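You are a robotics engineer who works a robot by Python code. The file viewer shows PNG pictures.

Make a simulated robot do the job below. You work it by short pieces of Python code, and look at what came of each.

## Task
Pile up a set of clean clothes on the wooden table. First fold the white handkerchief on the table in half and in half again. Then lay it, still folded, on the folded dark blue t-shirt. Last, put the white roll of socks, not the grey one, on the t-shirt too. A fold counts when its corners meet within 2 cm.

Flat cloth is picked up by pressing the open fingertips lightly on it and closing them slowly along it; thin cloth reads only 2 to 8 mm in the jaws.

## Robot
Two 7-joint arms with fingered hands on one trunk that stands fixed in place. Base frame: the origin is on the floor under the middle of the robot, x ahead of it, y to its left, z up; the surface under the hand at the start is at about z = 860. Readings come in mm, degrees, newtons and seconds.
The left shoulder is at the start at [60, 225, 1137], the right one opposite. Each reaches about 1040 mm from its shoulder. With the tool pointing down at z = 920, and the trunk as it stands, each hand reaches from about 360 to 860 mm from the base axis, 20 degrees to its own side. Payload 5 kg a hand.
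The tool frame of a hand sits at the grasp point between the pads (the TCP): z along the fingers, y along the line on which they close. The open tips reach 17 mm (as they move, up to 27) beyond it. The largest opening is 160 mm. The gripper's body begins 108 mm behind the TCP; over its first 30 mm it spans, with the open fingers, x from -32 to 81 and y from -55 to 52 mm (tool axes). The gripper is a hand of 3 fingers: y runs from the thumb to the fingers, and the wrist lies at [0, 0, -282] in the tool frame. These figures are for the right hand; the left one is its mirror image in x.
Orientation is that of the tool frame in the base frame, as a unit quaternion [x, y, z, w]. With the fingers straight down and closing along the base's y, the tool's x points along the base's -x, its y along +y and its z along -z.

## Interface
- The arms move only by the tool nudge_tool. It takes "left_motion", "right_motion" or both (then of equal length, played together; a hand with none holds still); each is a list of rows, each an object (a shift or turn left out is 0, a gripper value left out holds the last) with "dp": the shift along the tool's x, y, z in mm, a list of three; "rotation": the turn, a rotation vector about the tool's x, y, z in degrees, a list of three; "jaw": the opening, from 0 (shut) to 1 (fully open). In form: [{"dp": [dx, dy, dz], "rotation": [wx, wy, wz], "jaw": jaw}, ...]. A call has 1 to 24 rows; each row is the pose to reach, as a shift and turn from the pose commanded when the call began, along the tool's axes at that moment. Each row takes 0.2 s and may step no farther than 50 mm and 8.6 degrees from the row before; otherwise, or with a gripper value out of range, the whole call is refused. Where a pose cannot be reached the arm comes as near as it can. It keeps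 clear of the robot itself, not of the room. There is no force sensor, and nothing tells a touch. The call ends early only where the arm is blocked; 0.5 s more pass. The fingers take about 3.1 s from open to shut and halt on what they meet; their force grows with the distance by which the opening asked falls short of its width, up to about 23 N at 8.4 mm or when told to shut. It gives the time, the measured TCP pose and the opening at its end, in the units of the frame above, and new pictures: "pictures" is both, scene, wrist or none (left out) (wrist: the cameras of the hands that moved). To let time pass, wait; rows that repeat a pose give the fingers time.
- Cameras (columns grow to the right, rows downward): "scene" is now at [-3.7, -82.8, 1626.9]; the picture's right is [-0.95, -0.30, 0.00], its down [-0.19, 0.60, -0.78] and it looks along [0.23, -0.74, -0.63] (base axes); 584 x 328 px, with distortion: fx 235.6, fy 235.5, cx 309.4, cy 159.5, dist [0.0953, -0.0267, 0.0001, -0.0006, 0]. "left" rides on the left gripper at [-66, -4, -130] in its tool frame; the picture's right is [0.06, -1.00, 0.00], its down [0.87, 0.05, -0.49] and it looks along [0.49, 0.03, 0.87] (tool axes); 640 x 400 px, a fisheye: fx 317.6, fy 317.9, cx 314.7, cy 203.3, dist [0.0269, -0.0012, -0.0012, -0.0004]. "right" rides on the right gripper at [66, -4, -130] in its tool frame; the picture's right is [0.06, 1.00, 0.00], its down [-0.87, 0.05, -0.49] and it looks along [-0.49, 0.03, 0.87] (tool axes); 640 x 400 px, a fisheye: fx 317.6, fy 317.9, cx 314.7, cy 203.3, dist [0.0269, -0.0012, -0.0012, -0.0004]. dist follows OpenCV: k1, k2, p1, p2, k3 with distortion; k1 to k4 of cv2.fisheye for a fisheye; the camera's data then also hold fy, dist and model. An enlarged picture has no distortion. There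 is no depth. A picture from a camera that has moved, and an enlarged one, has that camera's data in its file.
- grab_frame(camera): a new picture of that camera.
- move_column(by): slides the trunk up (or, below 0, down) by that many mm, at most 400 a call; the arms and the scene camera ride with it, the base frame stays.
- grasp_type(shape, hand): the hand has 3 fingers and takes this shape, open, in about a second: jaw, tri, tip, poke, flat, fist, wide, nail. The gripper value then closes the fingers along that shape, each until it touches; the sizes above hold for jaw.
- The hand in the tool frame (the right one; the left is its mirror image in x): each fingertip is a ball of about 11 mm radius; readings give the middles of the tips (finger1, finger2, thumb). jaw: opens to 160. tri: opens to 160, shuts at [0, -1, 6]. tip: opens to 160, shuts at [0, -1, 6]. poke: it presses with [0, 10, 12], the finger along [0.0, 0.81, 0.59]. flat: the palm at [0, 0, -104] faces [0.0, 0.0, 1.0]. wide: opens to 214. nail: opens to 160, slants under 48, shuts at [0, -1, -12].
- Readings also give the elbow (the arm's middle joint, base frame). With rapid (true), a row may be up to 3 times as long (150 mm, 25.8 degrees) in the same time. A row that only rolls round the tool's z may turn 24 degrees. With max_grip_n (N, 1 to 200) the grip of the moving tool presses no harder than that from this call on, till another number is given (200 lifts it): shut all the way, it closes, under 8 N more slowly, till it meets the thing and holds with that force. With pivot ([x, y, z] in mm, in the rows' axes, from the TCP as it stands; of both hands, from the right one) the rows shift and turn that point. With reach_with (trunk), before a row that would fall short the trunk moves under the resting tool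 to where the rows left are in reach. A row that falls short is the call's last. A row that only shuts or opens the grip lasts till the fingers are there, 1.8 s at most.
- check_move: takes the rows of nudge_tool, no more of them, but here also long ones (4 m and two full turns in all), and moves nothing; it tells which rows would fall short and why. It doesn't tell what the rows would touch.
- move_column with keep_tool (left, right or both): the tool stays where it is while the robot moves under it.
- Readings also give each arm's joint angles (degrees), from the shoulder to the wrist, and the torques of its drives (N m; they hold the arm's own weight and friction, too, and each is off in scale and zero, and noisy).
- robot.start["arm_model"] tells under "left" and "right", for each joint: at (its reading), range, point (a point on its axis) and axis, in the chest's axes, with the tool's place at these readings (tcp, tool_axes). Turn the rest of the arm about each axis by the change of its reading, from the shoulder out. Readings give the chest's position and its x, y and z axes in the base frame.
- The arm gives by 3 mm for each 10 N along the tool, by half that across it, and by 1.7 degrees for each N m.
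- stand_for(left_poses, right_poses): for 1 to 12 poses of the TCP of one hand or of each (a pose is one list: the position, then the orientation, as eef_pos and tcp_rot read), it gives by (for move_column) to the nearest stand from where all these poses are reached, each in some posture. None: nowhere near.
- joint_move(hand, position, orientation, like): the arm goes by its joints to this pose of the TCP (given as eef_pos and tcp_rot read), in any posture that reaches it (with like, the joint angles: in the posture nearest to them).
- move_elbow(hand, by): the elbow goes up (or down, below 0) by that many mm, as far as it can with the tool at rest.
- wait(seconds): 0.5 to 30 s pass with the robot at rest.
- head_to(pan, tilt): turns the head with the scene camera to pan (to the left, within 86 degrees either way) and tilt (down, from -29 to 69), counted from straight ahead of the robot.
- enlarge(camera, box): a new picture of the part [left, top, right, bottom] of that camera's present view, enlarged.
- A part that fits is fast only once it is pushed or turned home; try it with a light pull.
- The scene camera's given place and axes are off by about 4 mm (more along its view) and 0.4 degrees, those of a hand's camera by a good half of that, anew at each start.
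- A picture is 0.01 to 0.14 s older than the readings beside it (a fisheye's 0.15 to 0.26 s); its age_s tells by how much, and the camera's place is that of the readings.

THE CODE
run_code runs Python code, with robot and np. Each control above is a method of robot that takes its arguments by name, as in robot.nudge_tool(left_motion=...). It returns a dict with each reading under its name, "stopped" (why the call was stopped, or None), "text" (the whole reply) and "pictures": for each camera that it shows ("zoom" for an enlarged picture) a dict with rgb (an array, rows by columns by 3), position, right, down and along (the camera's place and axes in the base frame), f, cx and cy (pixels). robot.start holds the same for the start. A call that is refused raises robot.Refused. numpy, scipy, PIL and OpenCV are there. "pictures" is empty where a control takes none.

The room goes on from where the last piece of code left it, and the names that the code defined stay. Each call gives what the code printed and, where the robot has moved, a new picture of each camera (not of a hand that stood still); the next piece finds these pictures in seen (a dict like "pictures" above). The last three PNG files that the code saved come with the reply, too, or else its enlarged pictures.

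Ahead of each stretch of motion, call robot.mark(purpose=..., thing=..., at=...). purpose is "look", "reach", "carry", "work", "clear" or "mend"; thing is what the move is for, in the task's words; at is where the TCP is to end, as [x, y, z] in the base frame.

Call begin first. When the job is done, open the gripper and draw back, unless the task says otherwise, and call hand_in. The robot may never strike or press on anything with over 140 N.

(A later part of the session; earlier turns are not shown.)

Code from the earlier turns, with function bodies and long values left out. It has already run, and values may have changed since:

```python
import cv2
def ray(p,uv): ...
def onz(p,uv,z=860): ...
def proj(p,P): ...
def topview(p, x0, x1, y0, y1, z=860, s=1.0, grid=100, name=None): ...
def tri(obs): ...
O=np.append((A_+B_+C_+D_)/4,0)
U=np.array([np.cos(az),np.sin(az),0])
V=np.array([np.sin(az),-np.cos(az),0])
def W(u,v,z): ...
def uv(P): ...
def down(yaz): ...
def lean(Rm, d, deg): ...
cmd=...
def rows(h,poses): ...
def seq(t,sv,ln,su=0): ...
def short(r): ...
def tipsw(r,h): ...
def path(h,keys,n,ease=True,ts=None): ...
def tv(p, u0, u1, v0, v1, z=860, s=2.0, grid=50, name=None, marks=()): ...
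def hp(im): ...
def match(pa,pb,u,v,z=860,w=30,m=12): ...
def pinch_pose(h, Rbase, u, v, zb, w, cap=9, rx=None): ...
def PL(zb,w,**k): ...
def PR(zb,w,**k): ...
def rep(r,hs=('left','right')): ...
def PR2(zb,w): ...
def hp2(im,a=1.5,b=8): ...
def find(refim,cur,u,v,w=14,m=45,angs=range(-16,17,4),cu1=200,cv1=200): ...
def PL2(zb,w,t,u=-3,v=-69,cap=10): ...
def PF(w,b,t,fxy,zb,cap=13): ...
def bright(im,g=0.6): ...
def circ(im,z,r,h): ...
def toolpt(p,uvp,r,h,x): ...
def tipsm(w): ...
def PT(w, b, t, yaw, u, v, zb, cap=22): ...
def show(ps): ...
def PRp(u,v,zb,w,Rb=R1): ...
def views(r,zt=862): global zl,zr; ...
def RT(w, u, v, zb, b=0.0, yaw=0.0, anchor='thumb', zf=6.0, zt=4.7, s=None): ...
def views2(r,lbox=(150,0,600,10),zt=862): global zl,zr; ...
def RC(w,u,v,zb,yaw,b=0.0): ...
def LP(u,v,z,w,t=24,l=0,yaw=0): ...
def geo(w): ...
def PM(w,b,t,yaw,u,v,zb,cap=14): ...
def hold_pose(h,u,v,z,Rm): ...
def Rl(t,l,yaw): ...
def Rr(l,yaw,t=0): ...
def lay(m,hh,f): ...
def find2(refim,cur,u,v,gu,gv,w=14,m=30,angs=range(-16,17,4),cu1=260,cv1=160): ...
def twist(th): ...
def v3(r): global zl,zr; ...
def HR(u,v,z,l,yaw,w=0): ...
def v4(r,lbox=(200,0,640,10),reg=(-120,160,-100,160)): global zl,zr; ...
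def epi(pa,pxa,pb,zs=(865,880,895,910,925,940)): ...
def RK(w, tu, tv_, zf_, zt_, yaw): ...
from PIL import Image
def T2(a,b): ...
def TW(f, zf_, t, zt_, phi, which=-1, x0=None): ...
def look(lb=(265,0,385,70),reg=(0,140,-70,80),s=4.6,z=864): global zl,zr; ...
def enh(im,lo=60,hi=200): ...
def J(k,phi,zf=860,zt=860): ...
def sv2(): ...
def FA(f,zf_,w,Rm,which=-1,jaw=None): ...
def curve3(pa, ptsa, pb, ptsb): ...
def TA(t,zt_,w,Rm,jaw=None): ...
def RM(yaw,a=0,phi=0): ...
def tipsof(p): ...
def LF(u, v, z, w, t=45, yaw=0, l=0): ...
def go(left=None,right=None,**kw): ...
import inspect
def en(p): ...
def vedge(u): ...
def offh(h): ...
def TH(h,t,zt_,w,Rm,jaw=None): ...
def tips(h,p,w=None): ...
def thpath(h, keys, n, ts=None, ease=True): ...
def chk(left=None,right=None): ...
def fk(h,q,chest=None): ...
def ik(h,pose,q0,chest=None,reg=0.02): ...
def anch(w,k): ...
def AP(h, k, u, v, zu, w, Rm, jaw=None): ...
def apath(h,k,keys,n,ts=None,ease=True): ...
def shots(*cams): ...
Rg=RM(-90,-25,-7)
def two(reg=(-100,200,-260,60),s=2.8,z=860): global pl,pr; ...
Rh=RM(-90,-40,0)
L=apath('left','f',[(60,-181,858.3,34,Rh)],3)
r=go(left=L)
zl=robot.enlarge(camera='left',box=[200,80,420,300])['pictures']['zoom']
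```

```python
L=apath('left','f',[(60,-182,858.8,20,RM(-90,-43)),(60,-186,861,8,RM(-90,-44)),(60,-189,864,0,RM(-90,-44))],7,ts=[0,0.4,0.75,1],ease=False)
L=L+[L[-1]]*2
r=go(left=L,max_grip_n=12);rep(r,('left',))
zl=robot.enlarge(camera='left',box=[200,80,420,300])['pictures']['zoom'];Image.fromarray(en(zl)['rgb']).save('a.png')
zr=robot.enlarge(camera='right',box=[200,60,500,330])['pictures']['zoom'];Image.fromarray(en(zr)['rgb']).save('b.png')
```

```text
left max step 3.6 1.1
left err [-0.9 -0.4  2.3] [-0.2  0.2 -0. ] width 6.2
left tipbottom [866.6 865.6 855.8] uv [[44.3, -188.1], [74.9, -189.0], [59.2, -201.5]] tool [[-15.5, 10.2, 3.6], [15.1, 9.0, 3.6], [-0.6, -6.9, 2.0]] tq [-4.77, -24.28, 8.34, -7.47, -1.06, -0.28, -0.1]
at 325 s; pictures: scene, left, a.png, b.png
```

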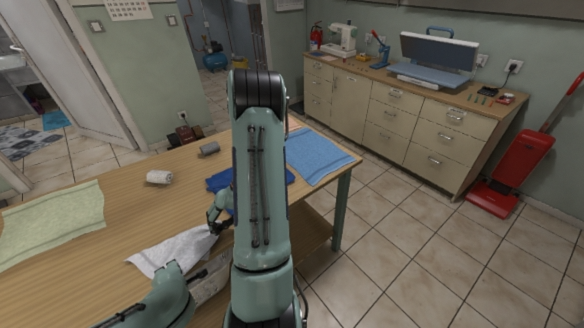

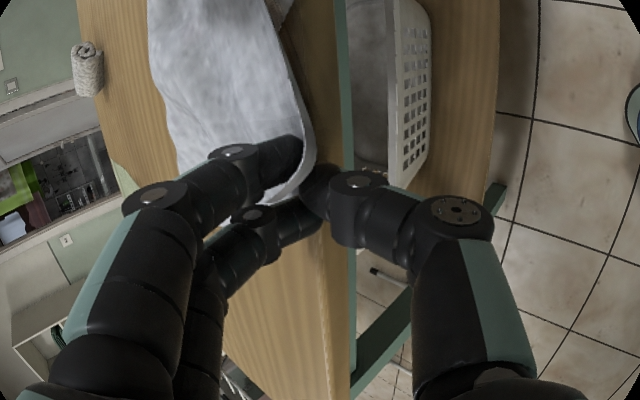

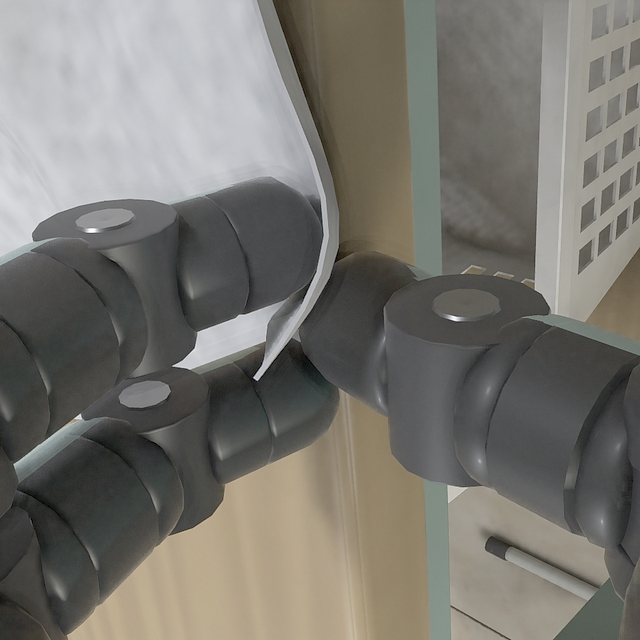

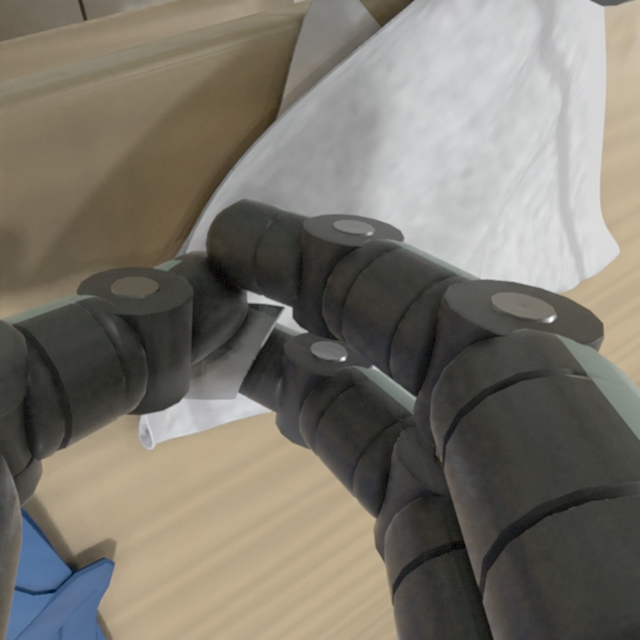

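```python
def MP(h,u,v,z,yaw,a,phi=0,w=0):
    # pinch point (between the tips) at u,v,z ; a>0: wrist leans to the thumb side (fingers on top)
    return AP(h,'m',u,v,z-11,w,RM(yaw,-a,phi))
def mpos(h,p=None):
    p=cmd[h] if p is None else p
    X=p[0]+offh(h)+p[1].apply(anch(p[2]*160,'m'));d=X-O;return np.array([d@U,d@V,X[2]]).round(1)
print(mpos('left'),mpos('right'),np.degrees((cmd['right'][1].inv()*RM(-12,-32)).magnitude()))
KL=[MP('left',100,-200,960,-92,42),MP('left',200,-215,1085,-94,38),MP('left',338,-240,1135,-95,35)]
KR=[MP('right',-95,-140,975,-22,32),MP('right',-20,-172,1090,-38,32),MP('right',109,-205,1135,-50,32)]
ts=[0,0.28,0.62,1]
L=path('left',KL,22,ts=ts);Rr=path('right',KR,22,ts=ts)
print([round(np.linalg.norm(mpos('left',a)-mpos('right',b))) for a,b in zip(L,Rr)])
x=chk(left=L[1::2]+[MP('left',338,-50,990,-100,40),MP('left',338,-193,880,-107,35)],right=Rr[1::2]+[MP('right',109,-15,990,-40,32),MP('right',103,-158,885,-26,35)])
```

```text
[  60.  -196.3  869.6] [-105.3 -130.1  900.6] 1.0667904710861419e-14
left max step 31.1 0.8
right max step 28.3 2.8
[182, 184, 186, 189, 193, 198, 203, 209, 213, 217, 219, 222, 224, 227, 229, 230, 231, 231, 232, 232, 232, 232]
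every row is in reach
left fingertips at the last pose, as now bent (base frame): [[603.0, -239.0, 884.0], [627.0, -220.0, 883.0], [610.0, -219.0, 878.0]]
right fingertips at the last pose, as now bent (base frame): [[465.0, -395.0, 886.0], [475.0, -424.0, 885.0], [461.0, -412.0, 881.0]]
at 328 s; pictures: scene
```

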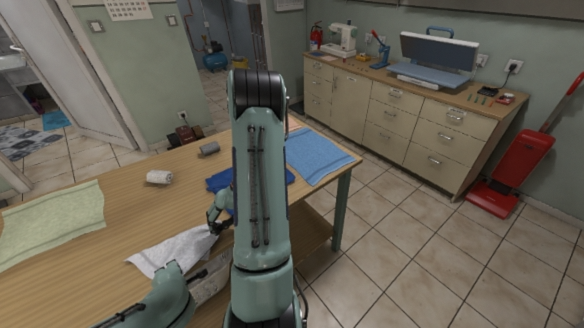

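```python
KL=[MP('left',98,-200,960,-92,42),MP('left',196,-215,1085,-94,38),MP('left',336,-240,1135,-95,35)]
KR=[MP('right',-95,-140,975,-22,32),MP('right',-18,-172,1090,-38,32),MP('right',113,-205,1135,-50,32)]
L=path('left',KL,22,ts=ts);Rr=path('right',KR,22,ts=ts)
robot.mark(purpose='mend',thing='white handkerchief (hang it straight by two corners)',at=L[-1][0].tolist())
r=go(left=L,right=Rr,max_grip_n=12);rep(r)
x=robot.head_to(pan=-55,tilt=50);psn=x['pictures']['scene']
Image.fromarray(cv2.resize(psn['rgb'],None,fx=2,fy=2,interpolation=cv2.INTER_CUBIC)).save('c.png')
```

```text
left max step 30.9 0.8
right max step 28.6 2.8
left err [-4.  0.  3.] [-0.1 -0.   0.2] width 0.0
right err [0.7 1.8 0.3] [ 0.3 -0.2 -0. ] width 0.2
left tipbottom [1128.9 1126.9 1123.7] uv [[318.2, -233.5], [348.3, -238.1], [334.2, -246.0]] tool [[-14.8, 9.7, 6.1], [14.8, 2.8, 3.7], [0.1, -4.5, 2.4]] tq [-1.59, -23.18, 5.63, -11.69, -1.57, -0.41, -0.25]
right tipbottom [1124.4 1122.4 1119.1] uv [[128.5, -212.2], [106.1, -192.0], [110.6, -209.6]] tool [[14.7, 4.0, 5.0], [-15.4, 3.9, 7.1], [-0.7, -6.8, 4.3]] tq [-0.92, -1.58, -3.21, -8.89, -0.79, -1.55, 0.06]
at 336 s; pictures: scene, right, left, c.png
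```

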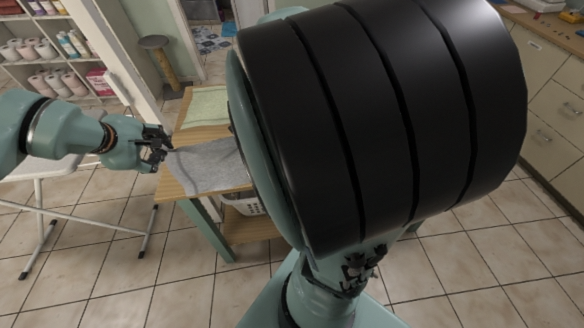

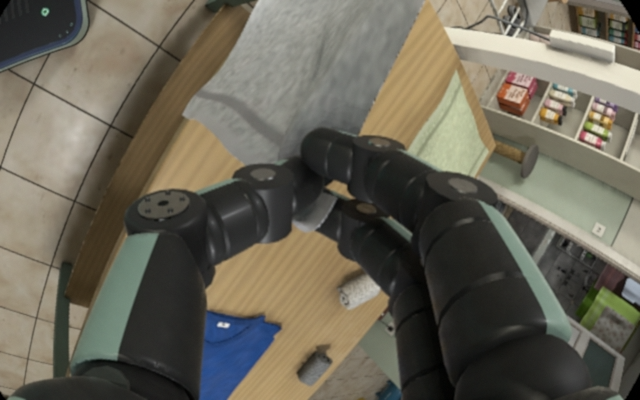

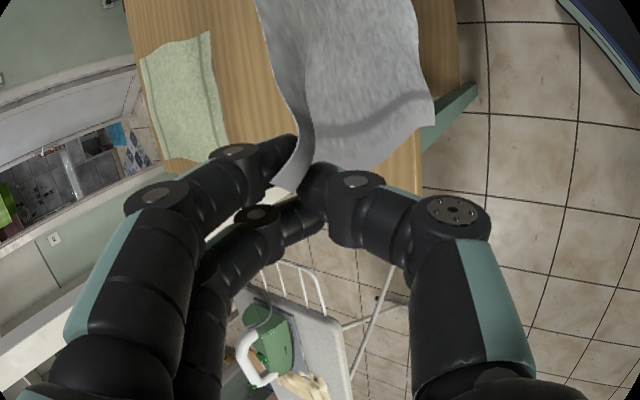

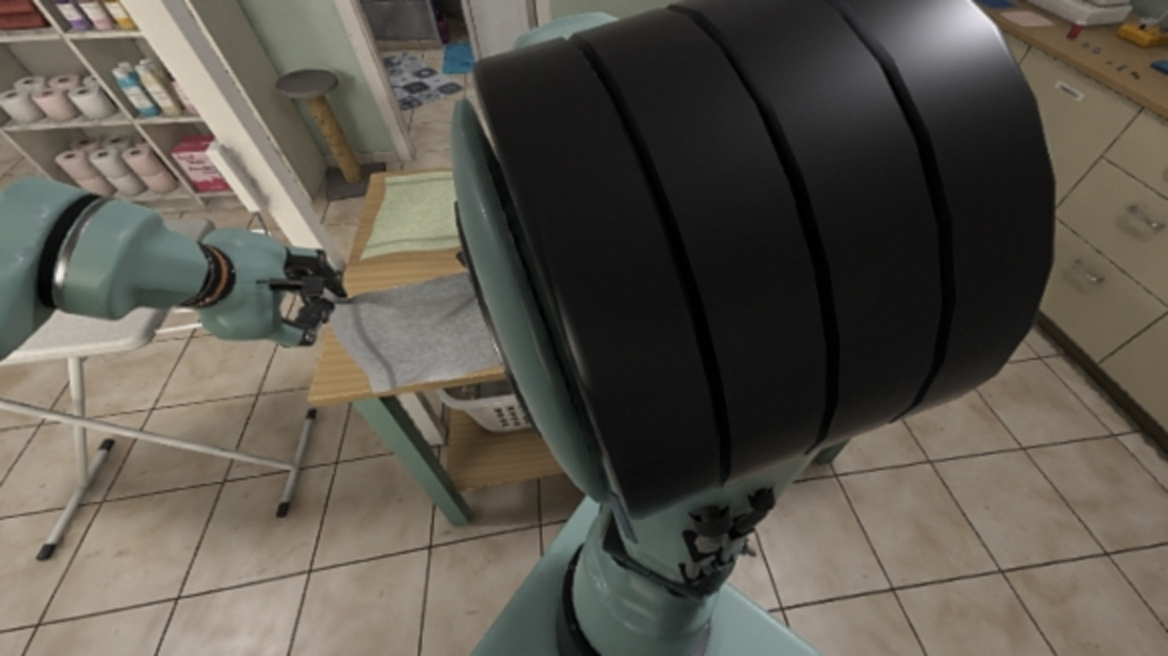

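```python
pl,pr,psn=shots('left','right','scene')
print('table corner',uv(onz(psn,(155,200),860)) if True else 0)
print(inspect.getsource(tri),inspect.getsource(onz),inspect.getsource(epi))
Image.fromarray(cv2.resize(en(pl)['rgb'],None,fx=1.6,fy=1.6,interpolation=cv2.INTER_CUBIC)).save('a.png')
Image.fromarray(cv2.resize(en(pr)['rgb'],None,fx=1.6,fy=1.6,interpolation=cv2.INTER_CUBIC)).save('b.png')
zs=robot.enlarge(camera='scene',box=[140,110,270,220])['pictures']['zoom'];Image.fromarray(zs['rgb']).save('c.png')
print(r['right_joint angles'],r['right_elbow'],r['left_joint angles'])
```

```text
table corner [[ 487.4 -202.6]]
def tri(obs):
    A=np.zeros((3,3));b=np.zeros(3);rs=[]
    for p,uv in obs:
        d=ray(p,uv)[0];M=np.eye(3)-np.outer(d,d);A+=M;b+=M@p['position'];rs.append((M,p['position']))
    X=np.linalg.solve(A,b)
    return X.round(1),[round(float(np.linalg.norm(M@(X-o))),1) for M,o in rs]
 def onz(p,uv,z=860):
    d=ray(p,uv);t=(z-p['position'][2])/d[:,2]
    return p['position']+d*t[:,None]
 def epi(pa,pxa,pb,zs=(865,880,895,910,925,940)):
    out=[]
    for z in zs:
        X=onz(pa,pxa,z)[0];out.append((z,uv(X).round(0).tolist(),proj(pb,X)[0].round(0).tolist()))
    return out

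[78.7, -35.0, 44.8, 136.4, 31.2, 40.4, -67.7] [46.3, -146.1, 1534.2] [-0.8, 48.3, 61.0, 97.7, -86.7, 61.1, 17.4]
at 336 s; pictures: a.png, b.png, c.png
```

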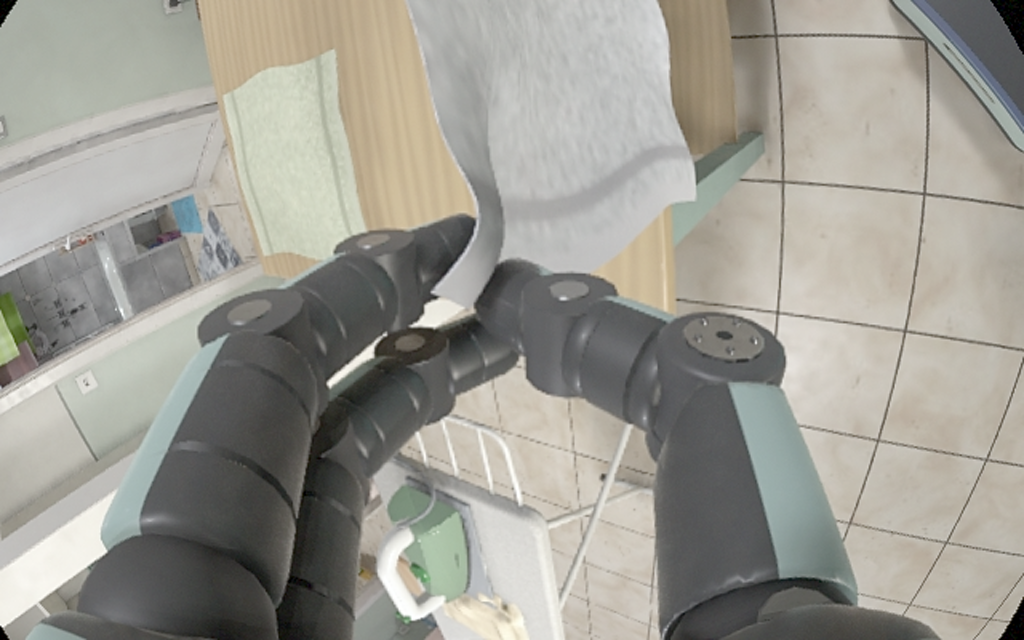

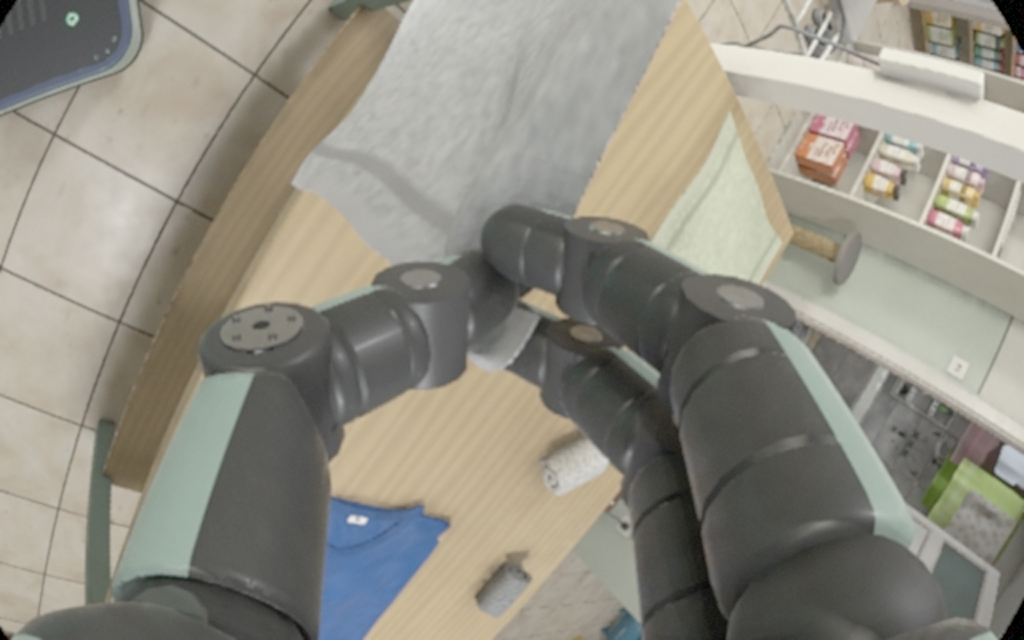

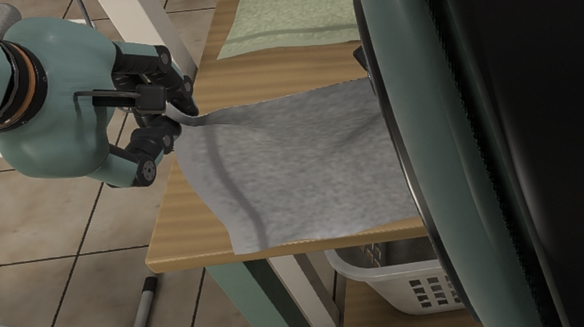

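```python
def TT(*obs):
    X,e=tri(list(obs));return np.ravel(uv(X)).tolist(),float(X[2]),e
print('C',TT((pl,(696/1.6,200/1.6)),(zs,(234,254))))
for z in (865,880,895): print('D',z,uv(onz(pr,(293/1.6,183/1.6),z)))
print('B tip',TT((pl,(432/1.6,292/1.6)),(zs,(163,108))))
print(uv(onz(pl,(675/1.6,280/1.6),860)),uv(onz(pl,(666/1.6,280/1.6),860)),uv(onz(pr,(250/1.6,285/1.6),860)))
```

```text
C ([359.0, -239.5], 914.3, [0.3, 0.3])
D 865 [[  92.5 -202.5]]
D 880 [[  93.5 -206.5]]
D 895 [[  94.6 -210.5]]
B tip ([304.4, -277.3], 1192.0, [1.9, 1.9])
[[ 441.8 -206.7]] [[ 442.9 -198.6]] [[   6.7 -185.6]]
at 336 s; pictures: none, as the robot has not moved
```

```python
KL=[MP('left',336,-228,1085,-96,35),MP('left',336,-160,1045,-98,37),MP('left',338,-72,992,-100,40)]
KR=[MP('right',113,-193,1085,-48,32),MP('right',113,-125,1045,-45,32),MP('right',114,-37,992,-42,32)]
ts=[0,0.25,0.58,1]
L=path('left',KL,18,ts=ts);Rr=path('right',KR,18,ts=ts)
robot.mark(purpose='work',thing='white handkerchief (lay the lower half flat)',at=L[-1][0].tolist())
r=go(left=L,right=Rr);rep(r)
pl,pr,psn=shots('left','right','scene')
Image.fromarray(tv(en(psn),20,440,-280,80,s=2.2,grid=20)).save('c.png')
Image.fromarray(tv(en(pl),20,440,-280,80,s=2.2,grid=20)).save('a.png');Image.fromarray(tv(en(pr),20,440,-280,80,s=2.2,grid=20)).save('b.png')
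```

```text
left max step 19.9 0.6
right max step 19.9 0.7
left err [-2.5  0.2  3.3] [ 0.  -0.  -0.1] width 0.0
right err [4.2 2.8 1.5] [ 0.4 -0.4 -0.1] width 0.2
left tipbottom [985.9 984.5 980.8] uv [[320.2, -65.0], [351.1, -67.9], [337.8, -76.8]] tool [[-15.1, 10.0, 7.9], [14.8, 2.8, 3.7], [0.1, -4.5, 2.4]] tq [-3.33, -30.69, 6.53, -9.22, -1.59, -0.66, -0.21]
right tipbottom [982.6 980.6 977.3] uv [[131.9, -44.3], [112.5, -21.3], [114.5, -39.3]] tool [[14.7, 4.0, 5.0], [-15.4, 3.9, 7.1], [-0.7, -6.8, 4.3]] tq [-1.22, -13.17, 4.57, -7.68, -0.82, -0.37, 0.12]
at 341 s; pictures: scene, right, left, c.png, a.png, b.png
```

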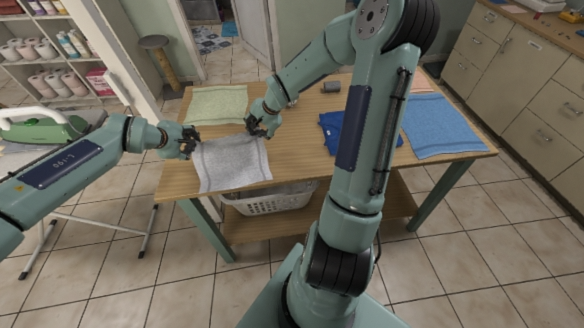

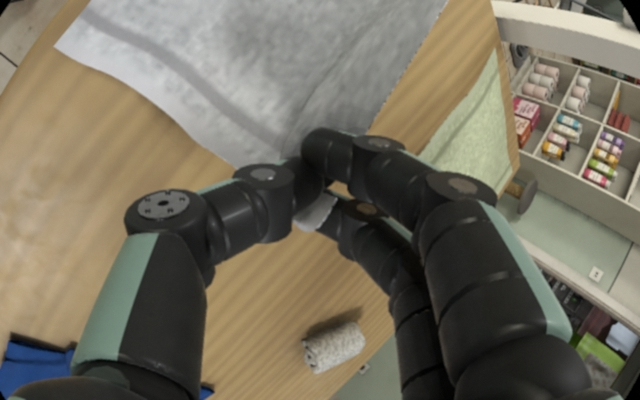

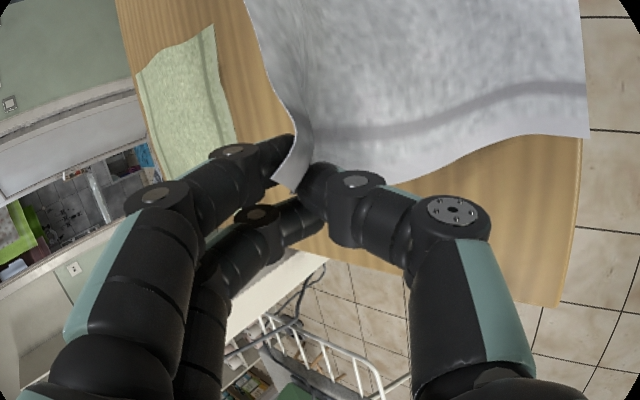

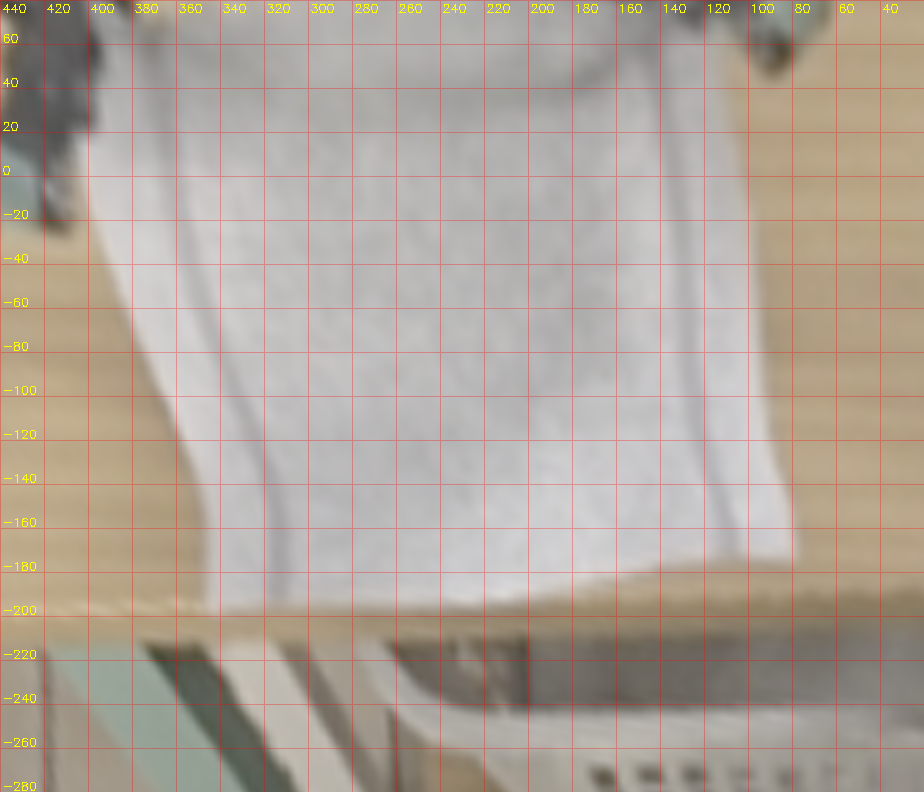

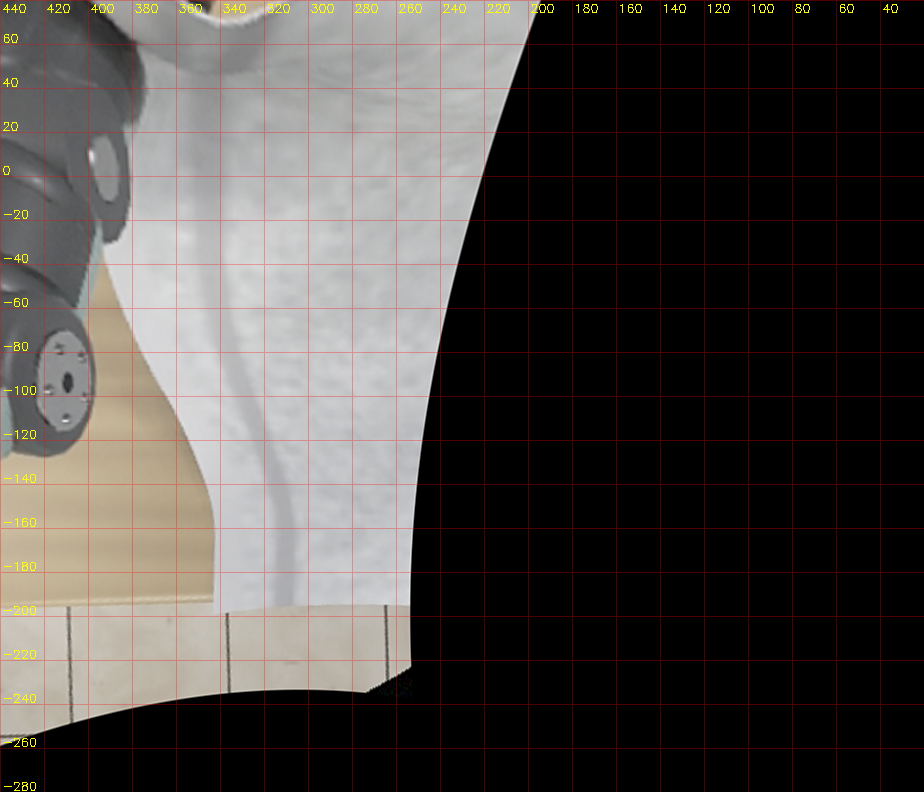

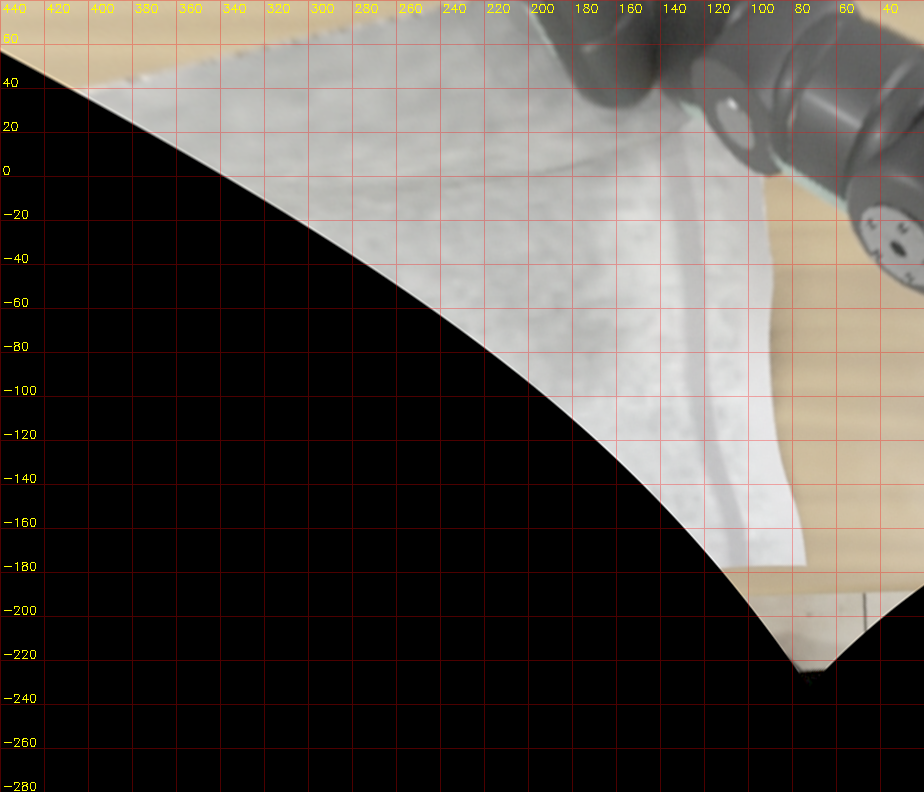

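```python
KL=[MP('left',332,-76,965,-101,39),MP('left',327,-118,940,-103,37),MP('left',324,-156,912,-104,35),MP('left',322,-178,893,-105,34)]
KR=[MP('right',112,-52,965,-39,32),MP('right',109,-102,940,-35,32),MP('right',106,-143,912,-32,32),MP('right',104,-166,893,-30,32)]
ts=[0,0.2,0.52,0.82,1]
L=path('left',KL,16,ts=ts);Rr=path('right',KR,16,ts=ts)
robot.mark(purpose='work',thing='white handkerchief (first fold)',at=L[-1][0].tolist())
r=go(left=L,right=Rr);rep(r)
def three(reg=(20,440,-280,80),s=2.2,z=860):
    global pl,pr,psn
    pl,pr,psn=shots('left','right','scene')
    Image.fromarray(tv(en(psn),*reg,z=z,s=s,grid=20)).save('c.png')
    Image.fromarray(cv2.resize(en(pl)['rgb'],None,fx=1.6,fy=1.6,interpolation=cv2.INTER_CUBIC)).save('a.png')
    Image.fromarray(cv2.resize(en(pr)['rgb'],None,fx=1.6,fy=1.6,interpolation=cv2.INTER_CUBIC)).save('b.png')
three()
```

```text
left max step 14.2 0.7
right max step 15.1 1.0
left err [-0.9  1.6  2.6] [-0.3 -0.   0.5] width 0.0
right err [ 0.9 -1.2  1.3] [ 0.5 -0.2 -0.1] width 0.2
left tipbottom [887.3 884.5 881.5] uv [[306.4, -173.3], [336.8, -172.7], [324.2, -182.9]] tool [[-14.8, 10.1, 5.4], [14.8, 2.8, 3.7], [0.1, -4.5, 2.4]] tq [-7.16, -24.34, 9.64, -8.04, -0.41, -0.71, -0.06]
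right tipbottom [883.4 881.4 878.1] uv [[114.8, -175.3], [100.6, -148.8], [98.8, -166.8]] tool [[14.7, 4.0, 5.0], [-15.4, 3.9, 7.1], [-0.7, -6.8, 4.3]] tq [-4.94, -11.84, 6.01, -3.32, -0.24, -0.45, 0.07]
at 344 s; pictures: scene, right, left, c.png, a.png, b.png
```

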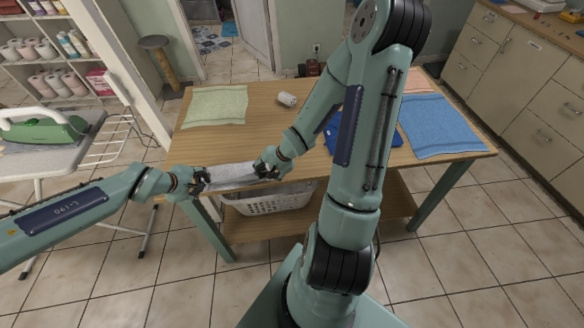

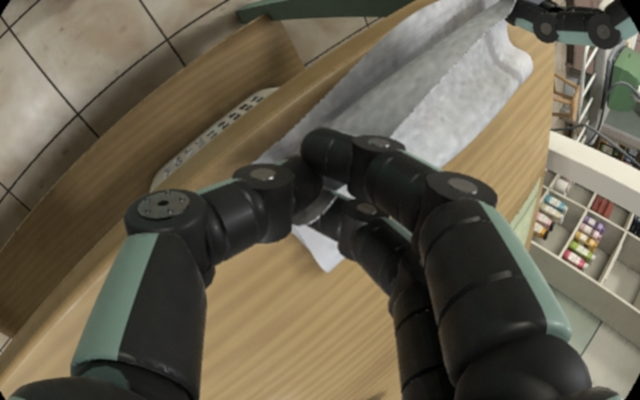

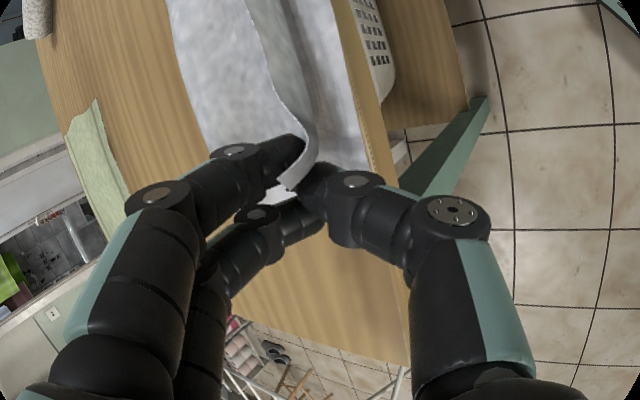

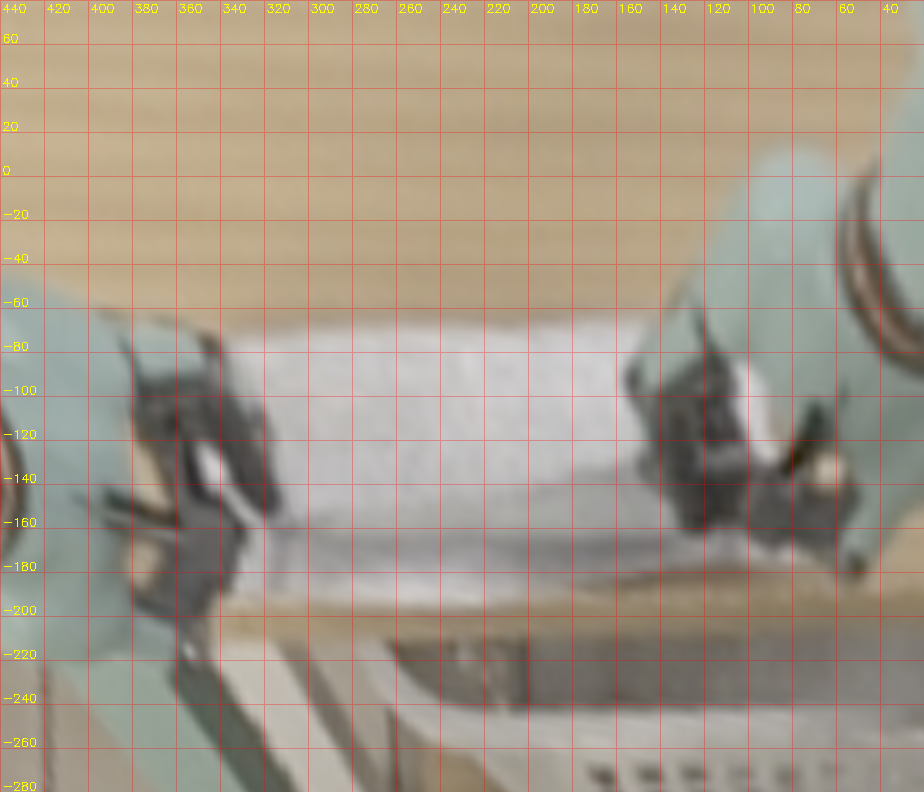

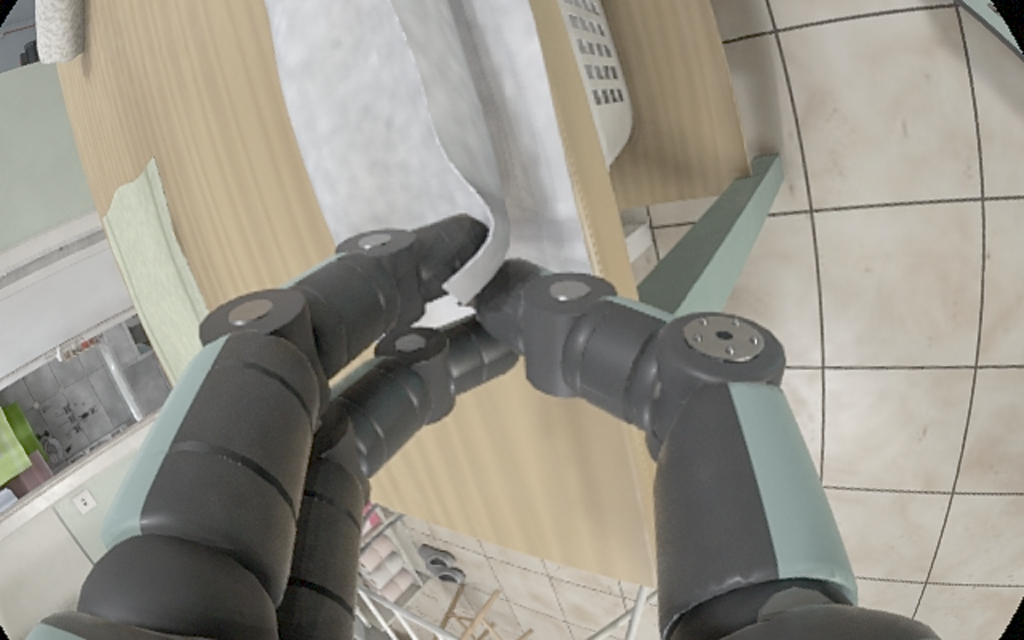

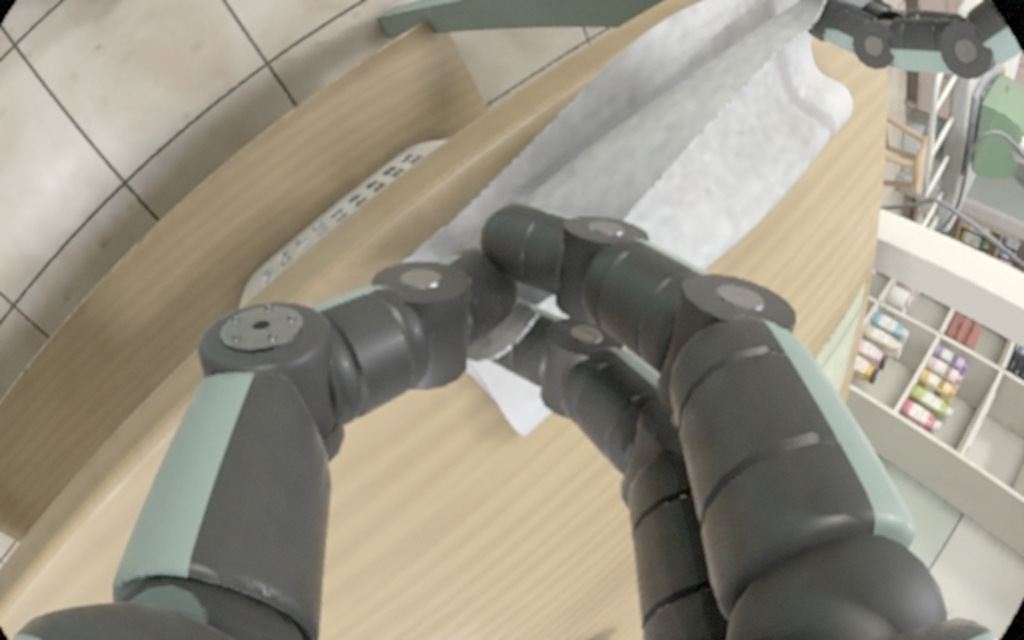

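```python
print('cams',[(uv(np.array(p['position'])).round(0),round(p['position'][2])) for p in (pl,pr,psn)])
for z in (862,868,874):
    print(z,'crease L',uv(onz(pl,np.array([(268,2),(290,130),(330,235)])/1.6,z)).tolist())
    print(z,'crease R',uv(onz(pr,np.array([(523,436),(720,260),(790,180),(850,105)])/1.6,z)).tolist())
    print(z,'crease S',uv(onz(psn,proj(psn,np.array([W(320,-72,860),W(240,-68,860),W(160,-64,860)])),z)).tolist())
print('bottom edge L',uv(onz(pl,np.array([(530,2),(562,170),(590,270)])/1.6,861)).tolist())
print('bottom edge R',uv(onz(pr,np.array([(408,258),(500,178),(620,55)])/1.6,861)).tolist())
zl=robot.enlarge(camera='left',box=[150,0,410,260])['pictures']['zoom'];Image.fromarray(en(zl)['rgb']).save('a.png')
zr=robot.enlarge(camera='right',box=[380,0,560,180])['pictures']['zoom'];Image.fromarray(en(zr)['rgb']).save('b.png')
zs=robot.enlarge(camera='scene',box=[185,140,295,202])['pictures']['zoom'];Image.fromarray(en(zs)['rgb']).save('c.png')
```

```text
cams [(array([ 278., -272.]), 1003), (array([  72., -259.]), 1006), (array([  12., -720.]), 1612)]
862 crease L [[176.3, -62.1], [240.7, -49.2], [297.5, -53.7]]
862 crease R [[89.2, -64.1], [233.8, -61.4], [311.6, -68.7], [406.2, -79.3]]
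862 crease S [[319.2, -73.6], [239.4, -69.7], [159.6, -65.7]]
868 crease L [[180.6, -71.0], [242.3, -58.7], [296.6, -63.0]]
868 crease R [[88.4, -72.2], [227.0, -69.6], [301.6, -76.6], [392.2, -86.7]]
868 crease S [[316.8, -78.8], [237.6, -74.9], [158.5, -70.9]]
874 crease L [[184.9, -79.9], [243.9, -68.2], [295.8, -72.3]]
874 crease R [[87.7, -80.4], [220.3, -77.9], [291.6, -84.6], [378.3, -94.2]]
874 crease S [[314.3, -84.0], [235.8, -80.1], [157.3, -76.2]]
bottom edge L [[238.0, -193.9], [292.2, -189.0], [326.5, -190.3]]
bottom edge R [[91.5, -175.9], [132.8, -179.6], [199.2, -194.6]]
at 344 s; pictures: a.png, b.png, c.png
```

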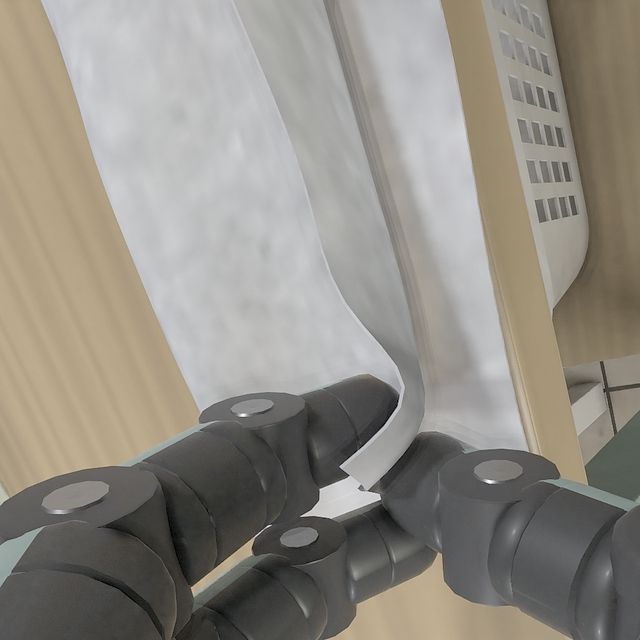

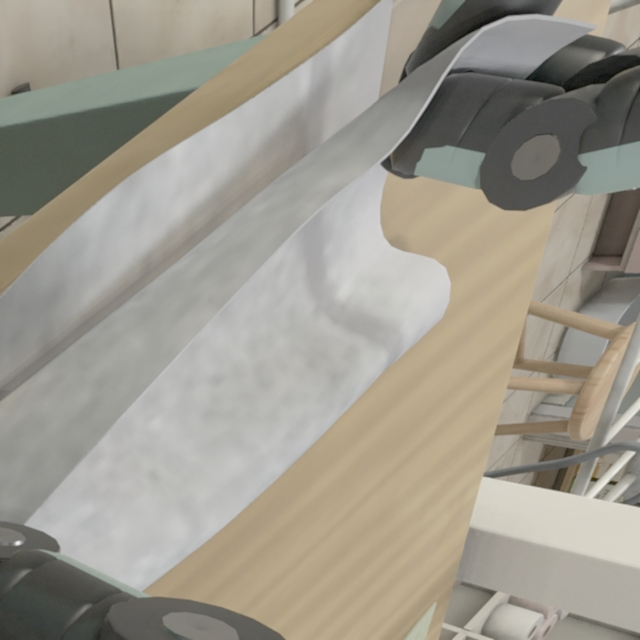

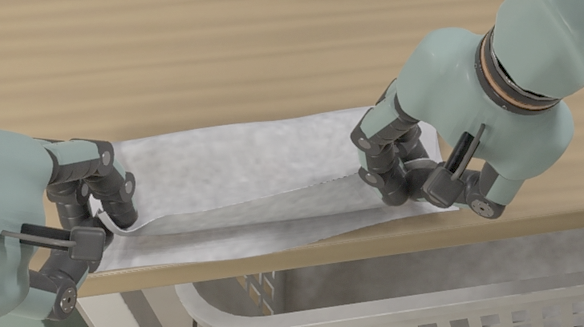

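```python
print('Btip',TT((zl,(340,466)),(zr,(588,27))),TT((zl,(340,466)),(zs,(98,213))),TT((zr,(588,27)),(zs,(98,213))))
print('C',TT((zr,(395,-2)),(zs,(85,273))),uv(onz(zs,(85,273),861)),'D',uv(onz(zs,(458,209),861)))
edgeL=[(232,0),(262,70),(295,150),(315,240),(340,298),(375,340),(398,372),(400,405),(380,432),(340,466)]
edgeR=[(25,520),(100,440),(200,330),(290,235),(335,195),(385,160),(425,105),(470,38),(510,15),(550,17),(588,27)]
print(curve3(zl,edgeL,zr,edgeR))
p0=robot.start['pictures'];print(p0.keys())
Image.fromarray(tv(en(p0['right']),-250,250,-250,250,s=1.8,grid=50)).save('a.png')
```

```text
Btip ([305.8, -190.3], 923.8, [2.2, 2.2]) ([301.3, -205.8], 942.1, [1.5, 1.5]) ([312.1, -189.2], 920.4, [0.8, 0.8])
C ([337.9, -197.4], 865.5, [0.1, 0.1]) [[ 340.  -194.2]] D [[  77.2 -176.4]]
[232   0] [ 209.5 -147.5] 872.7 [0.0, 0.0] 1.2
[262  70] [ 223.7 -147.9] 870.4 [0.0, 0.0] 1.47
[295 150] [ 240.8 -146.6] 865.9 [0.0, 0.0] 1.74
[315 240] [256.1 -94.1] 812.5 [0.0, 0.0] 0.94
[340 298] [278.4 -94. ] 808.3 [0.0, 0.0] 1.24
[375 340] [ 291.8 -149.4] 859.7 [0.0, 0.0] 2.71
[398 372] [ 295.4 -186. ] 898.3 [0.0, 0.0] 6.09
[400 405] [ 313.9 -143.6] 850.2 [0.0, 0.0] 2.88
[380 432] [387.8  75.6] 623.5 [0.0, 0.0] 0.4
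[340 466] [ 305.8 -190.3] 923.8 [2.2, 2.2] 10.0
None
dict_keys(['scene', 'right', 'left'])
at 344 s; pictures: a.png
```

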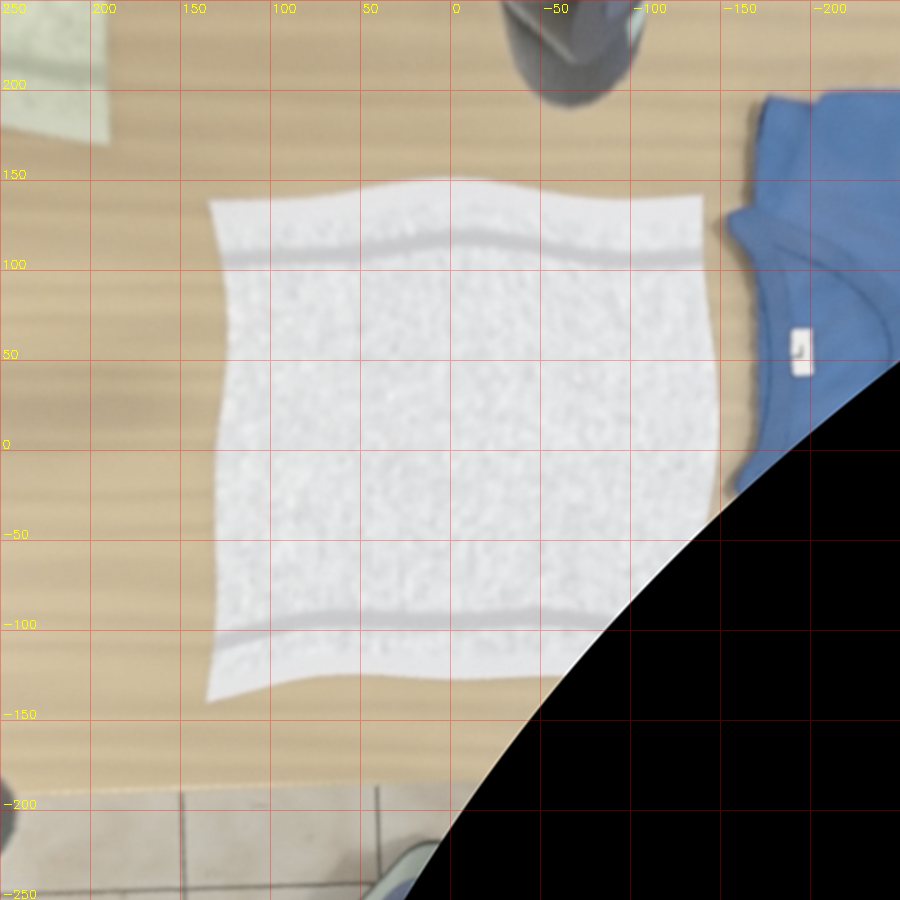

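```python
zr2=robot.enlarge(camera='right',box=[240,120,400,280])['pictures']['zoom'];Image.fromarray(en(zr2)['rgb']).save('a.png')
zs2=robot.enlarge(camera='scene',box=[236,152,286,188])['pictures']['zoom'];Image.fromarray(cv2.resize(en(zs2)['rgb'],None,fx=1.6,fy=1.6,interpolation=cv2.INTER_CUBIC)).save('b.png')
print(zs2['rgb'].shape)
print([ (z,uv(onz(zs,(425,122),z)).tolist(),uv(onz(zs,(118,143),z)).tolist()) for z in (862,870,878)])
```

```text
(327, 584, 3)
[(862, [[98.8, -91.0]], [[331.6, -78.4]]), (870, [[97.9, -97.7]], [[328.2, -85.3]]), (878, [[97.0, -104.5]], [[324.8, -92.1]])]
at 344 s; pictures: a.png, b.png
```

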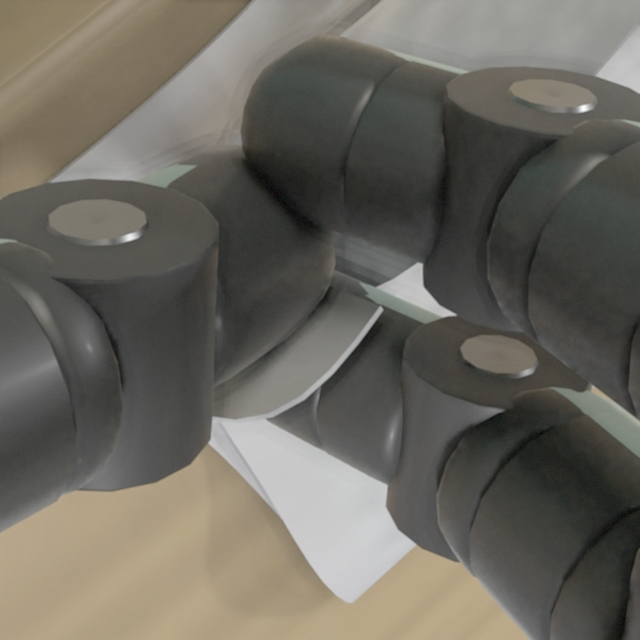

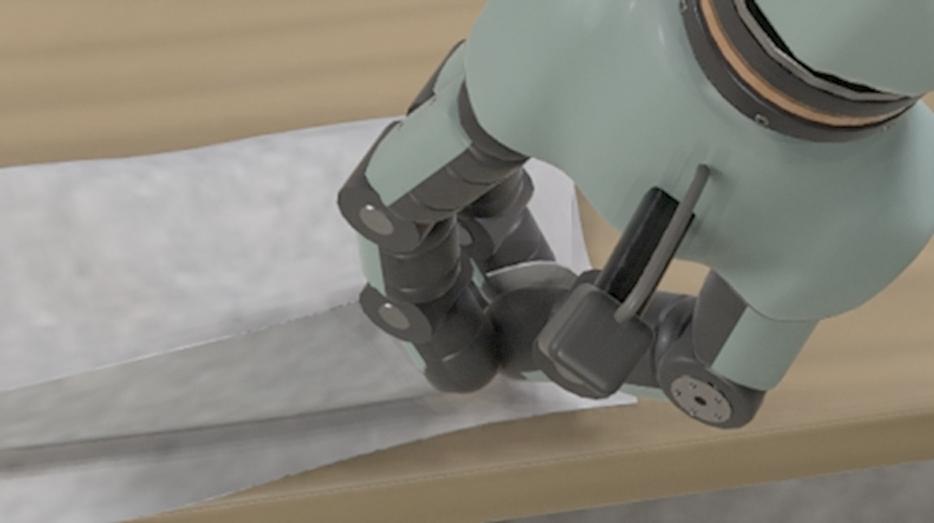

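```python
def onu(p,px,u):
    d=ray(p,np.array(px,float));o=np.array(p['position']);t=(u-(o-O)@U)/(d@U);X=o+d*t[:,None];return np.c_[uv(X),X[:,2]].round(0)
for u in (335,345,355):
    print(u,onu(zr,[(393,0),(385,90),(380,140),(445,315),(452,285),(440,262),(400,248),(382,215),(388,170)],u)[:,1:].tolist())
for z in (861,865,870):
    print(z,uv(onz(zr2,np.array([(350,602),(270,510),(210,445),(215,420),(415,545),(45,183)]),z)).tolist())
print(uv(onz(zs2,np.array([(637,402),(588,270),(572,180),(400,118)])/1.6,861)).tolist())
```

```text
335 [[-198.0, 867.0], [-177.0, 867.0], [-164.0, 867.0], [-112.0, 894.0], [-121.0, 894.0], [-128.0, 890.0], [-133.0, 877.0], [-143.0, 871.0], [-156.0, 871.0]]
345 [[-196.0, 861.0], [-174.0, 862.0], [-161.0, 862.0], [-106.0, 890.0], [-116.0, 890.0], [-123.0, 885.0], [-128.0, 873.0], [-139.0, 866.0], [-152.0, 866.0]]
355 [[-193.0, 856.0], [-171.0, 857.0], [-157.0, 857.0], [-100.0, 885.0], [-111.0, 886.0], [-118.0, 881.0], [-123.0, 868.0], [-134.0, 860.0], [-148.0, 861.0]]
861 [[90.1, -61.9], [87.7, -97.5], [85.8, -119.2], [88.8, -122.8], [107.3, -61.8], [88.2, -176.1]]
865 [[89.6, -67.3], [87.2, -102.0], [85.4, -123.0], [88.3, -126.6], [106.3, -67.2], [87.8, -178.4]]
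870 [[89.0, -74.1], [86.7, -107.6], [84.9, -127.9], [87.7, -131.3], [105.1, -74.0], [87.2, -181.3]]
[[76.7, -177.0], [88.0, -130.9], [91.3, -98.4], [139.0, -68.6]]
at 344 s; pictures: none, as the robot has not moved
```

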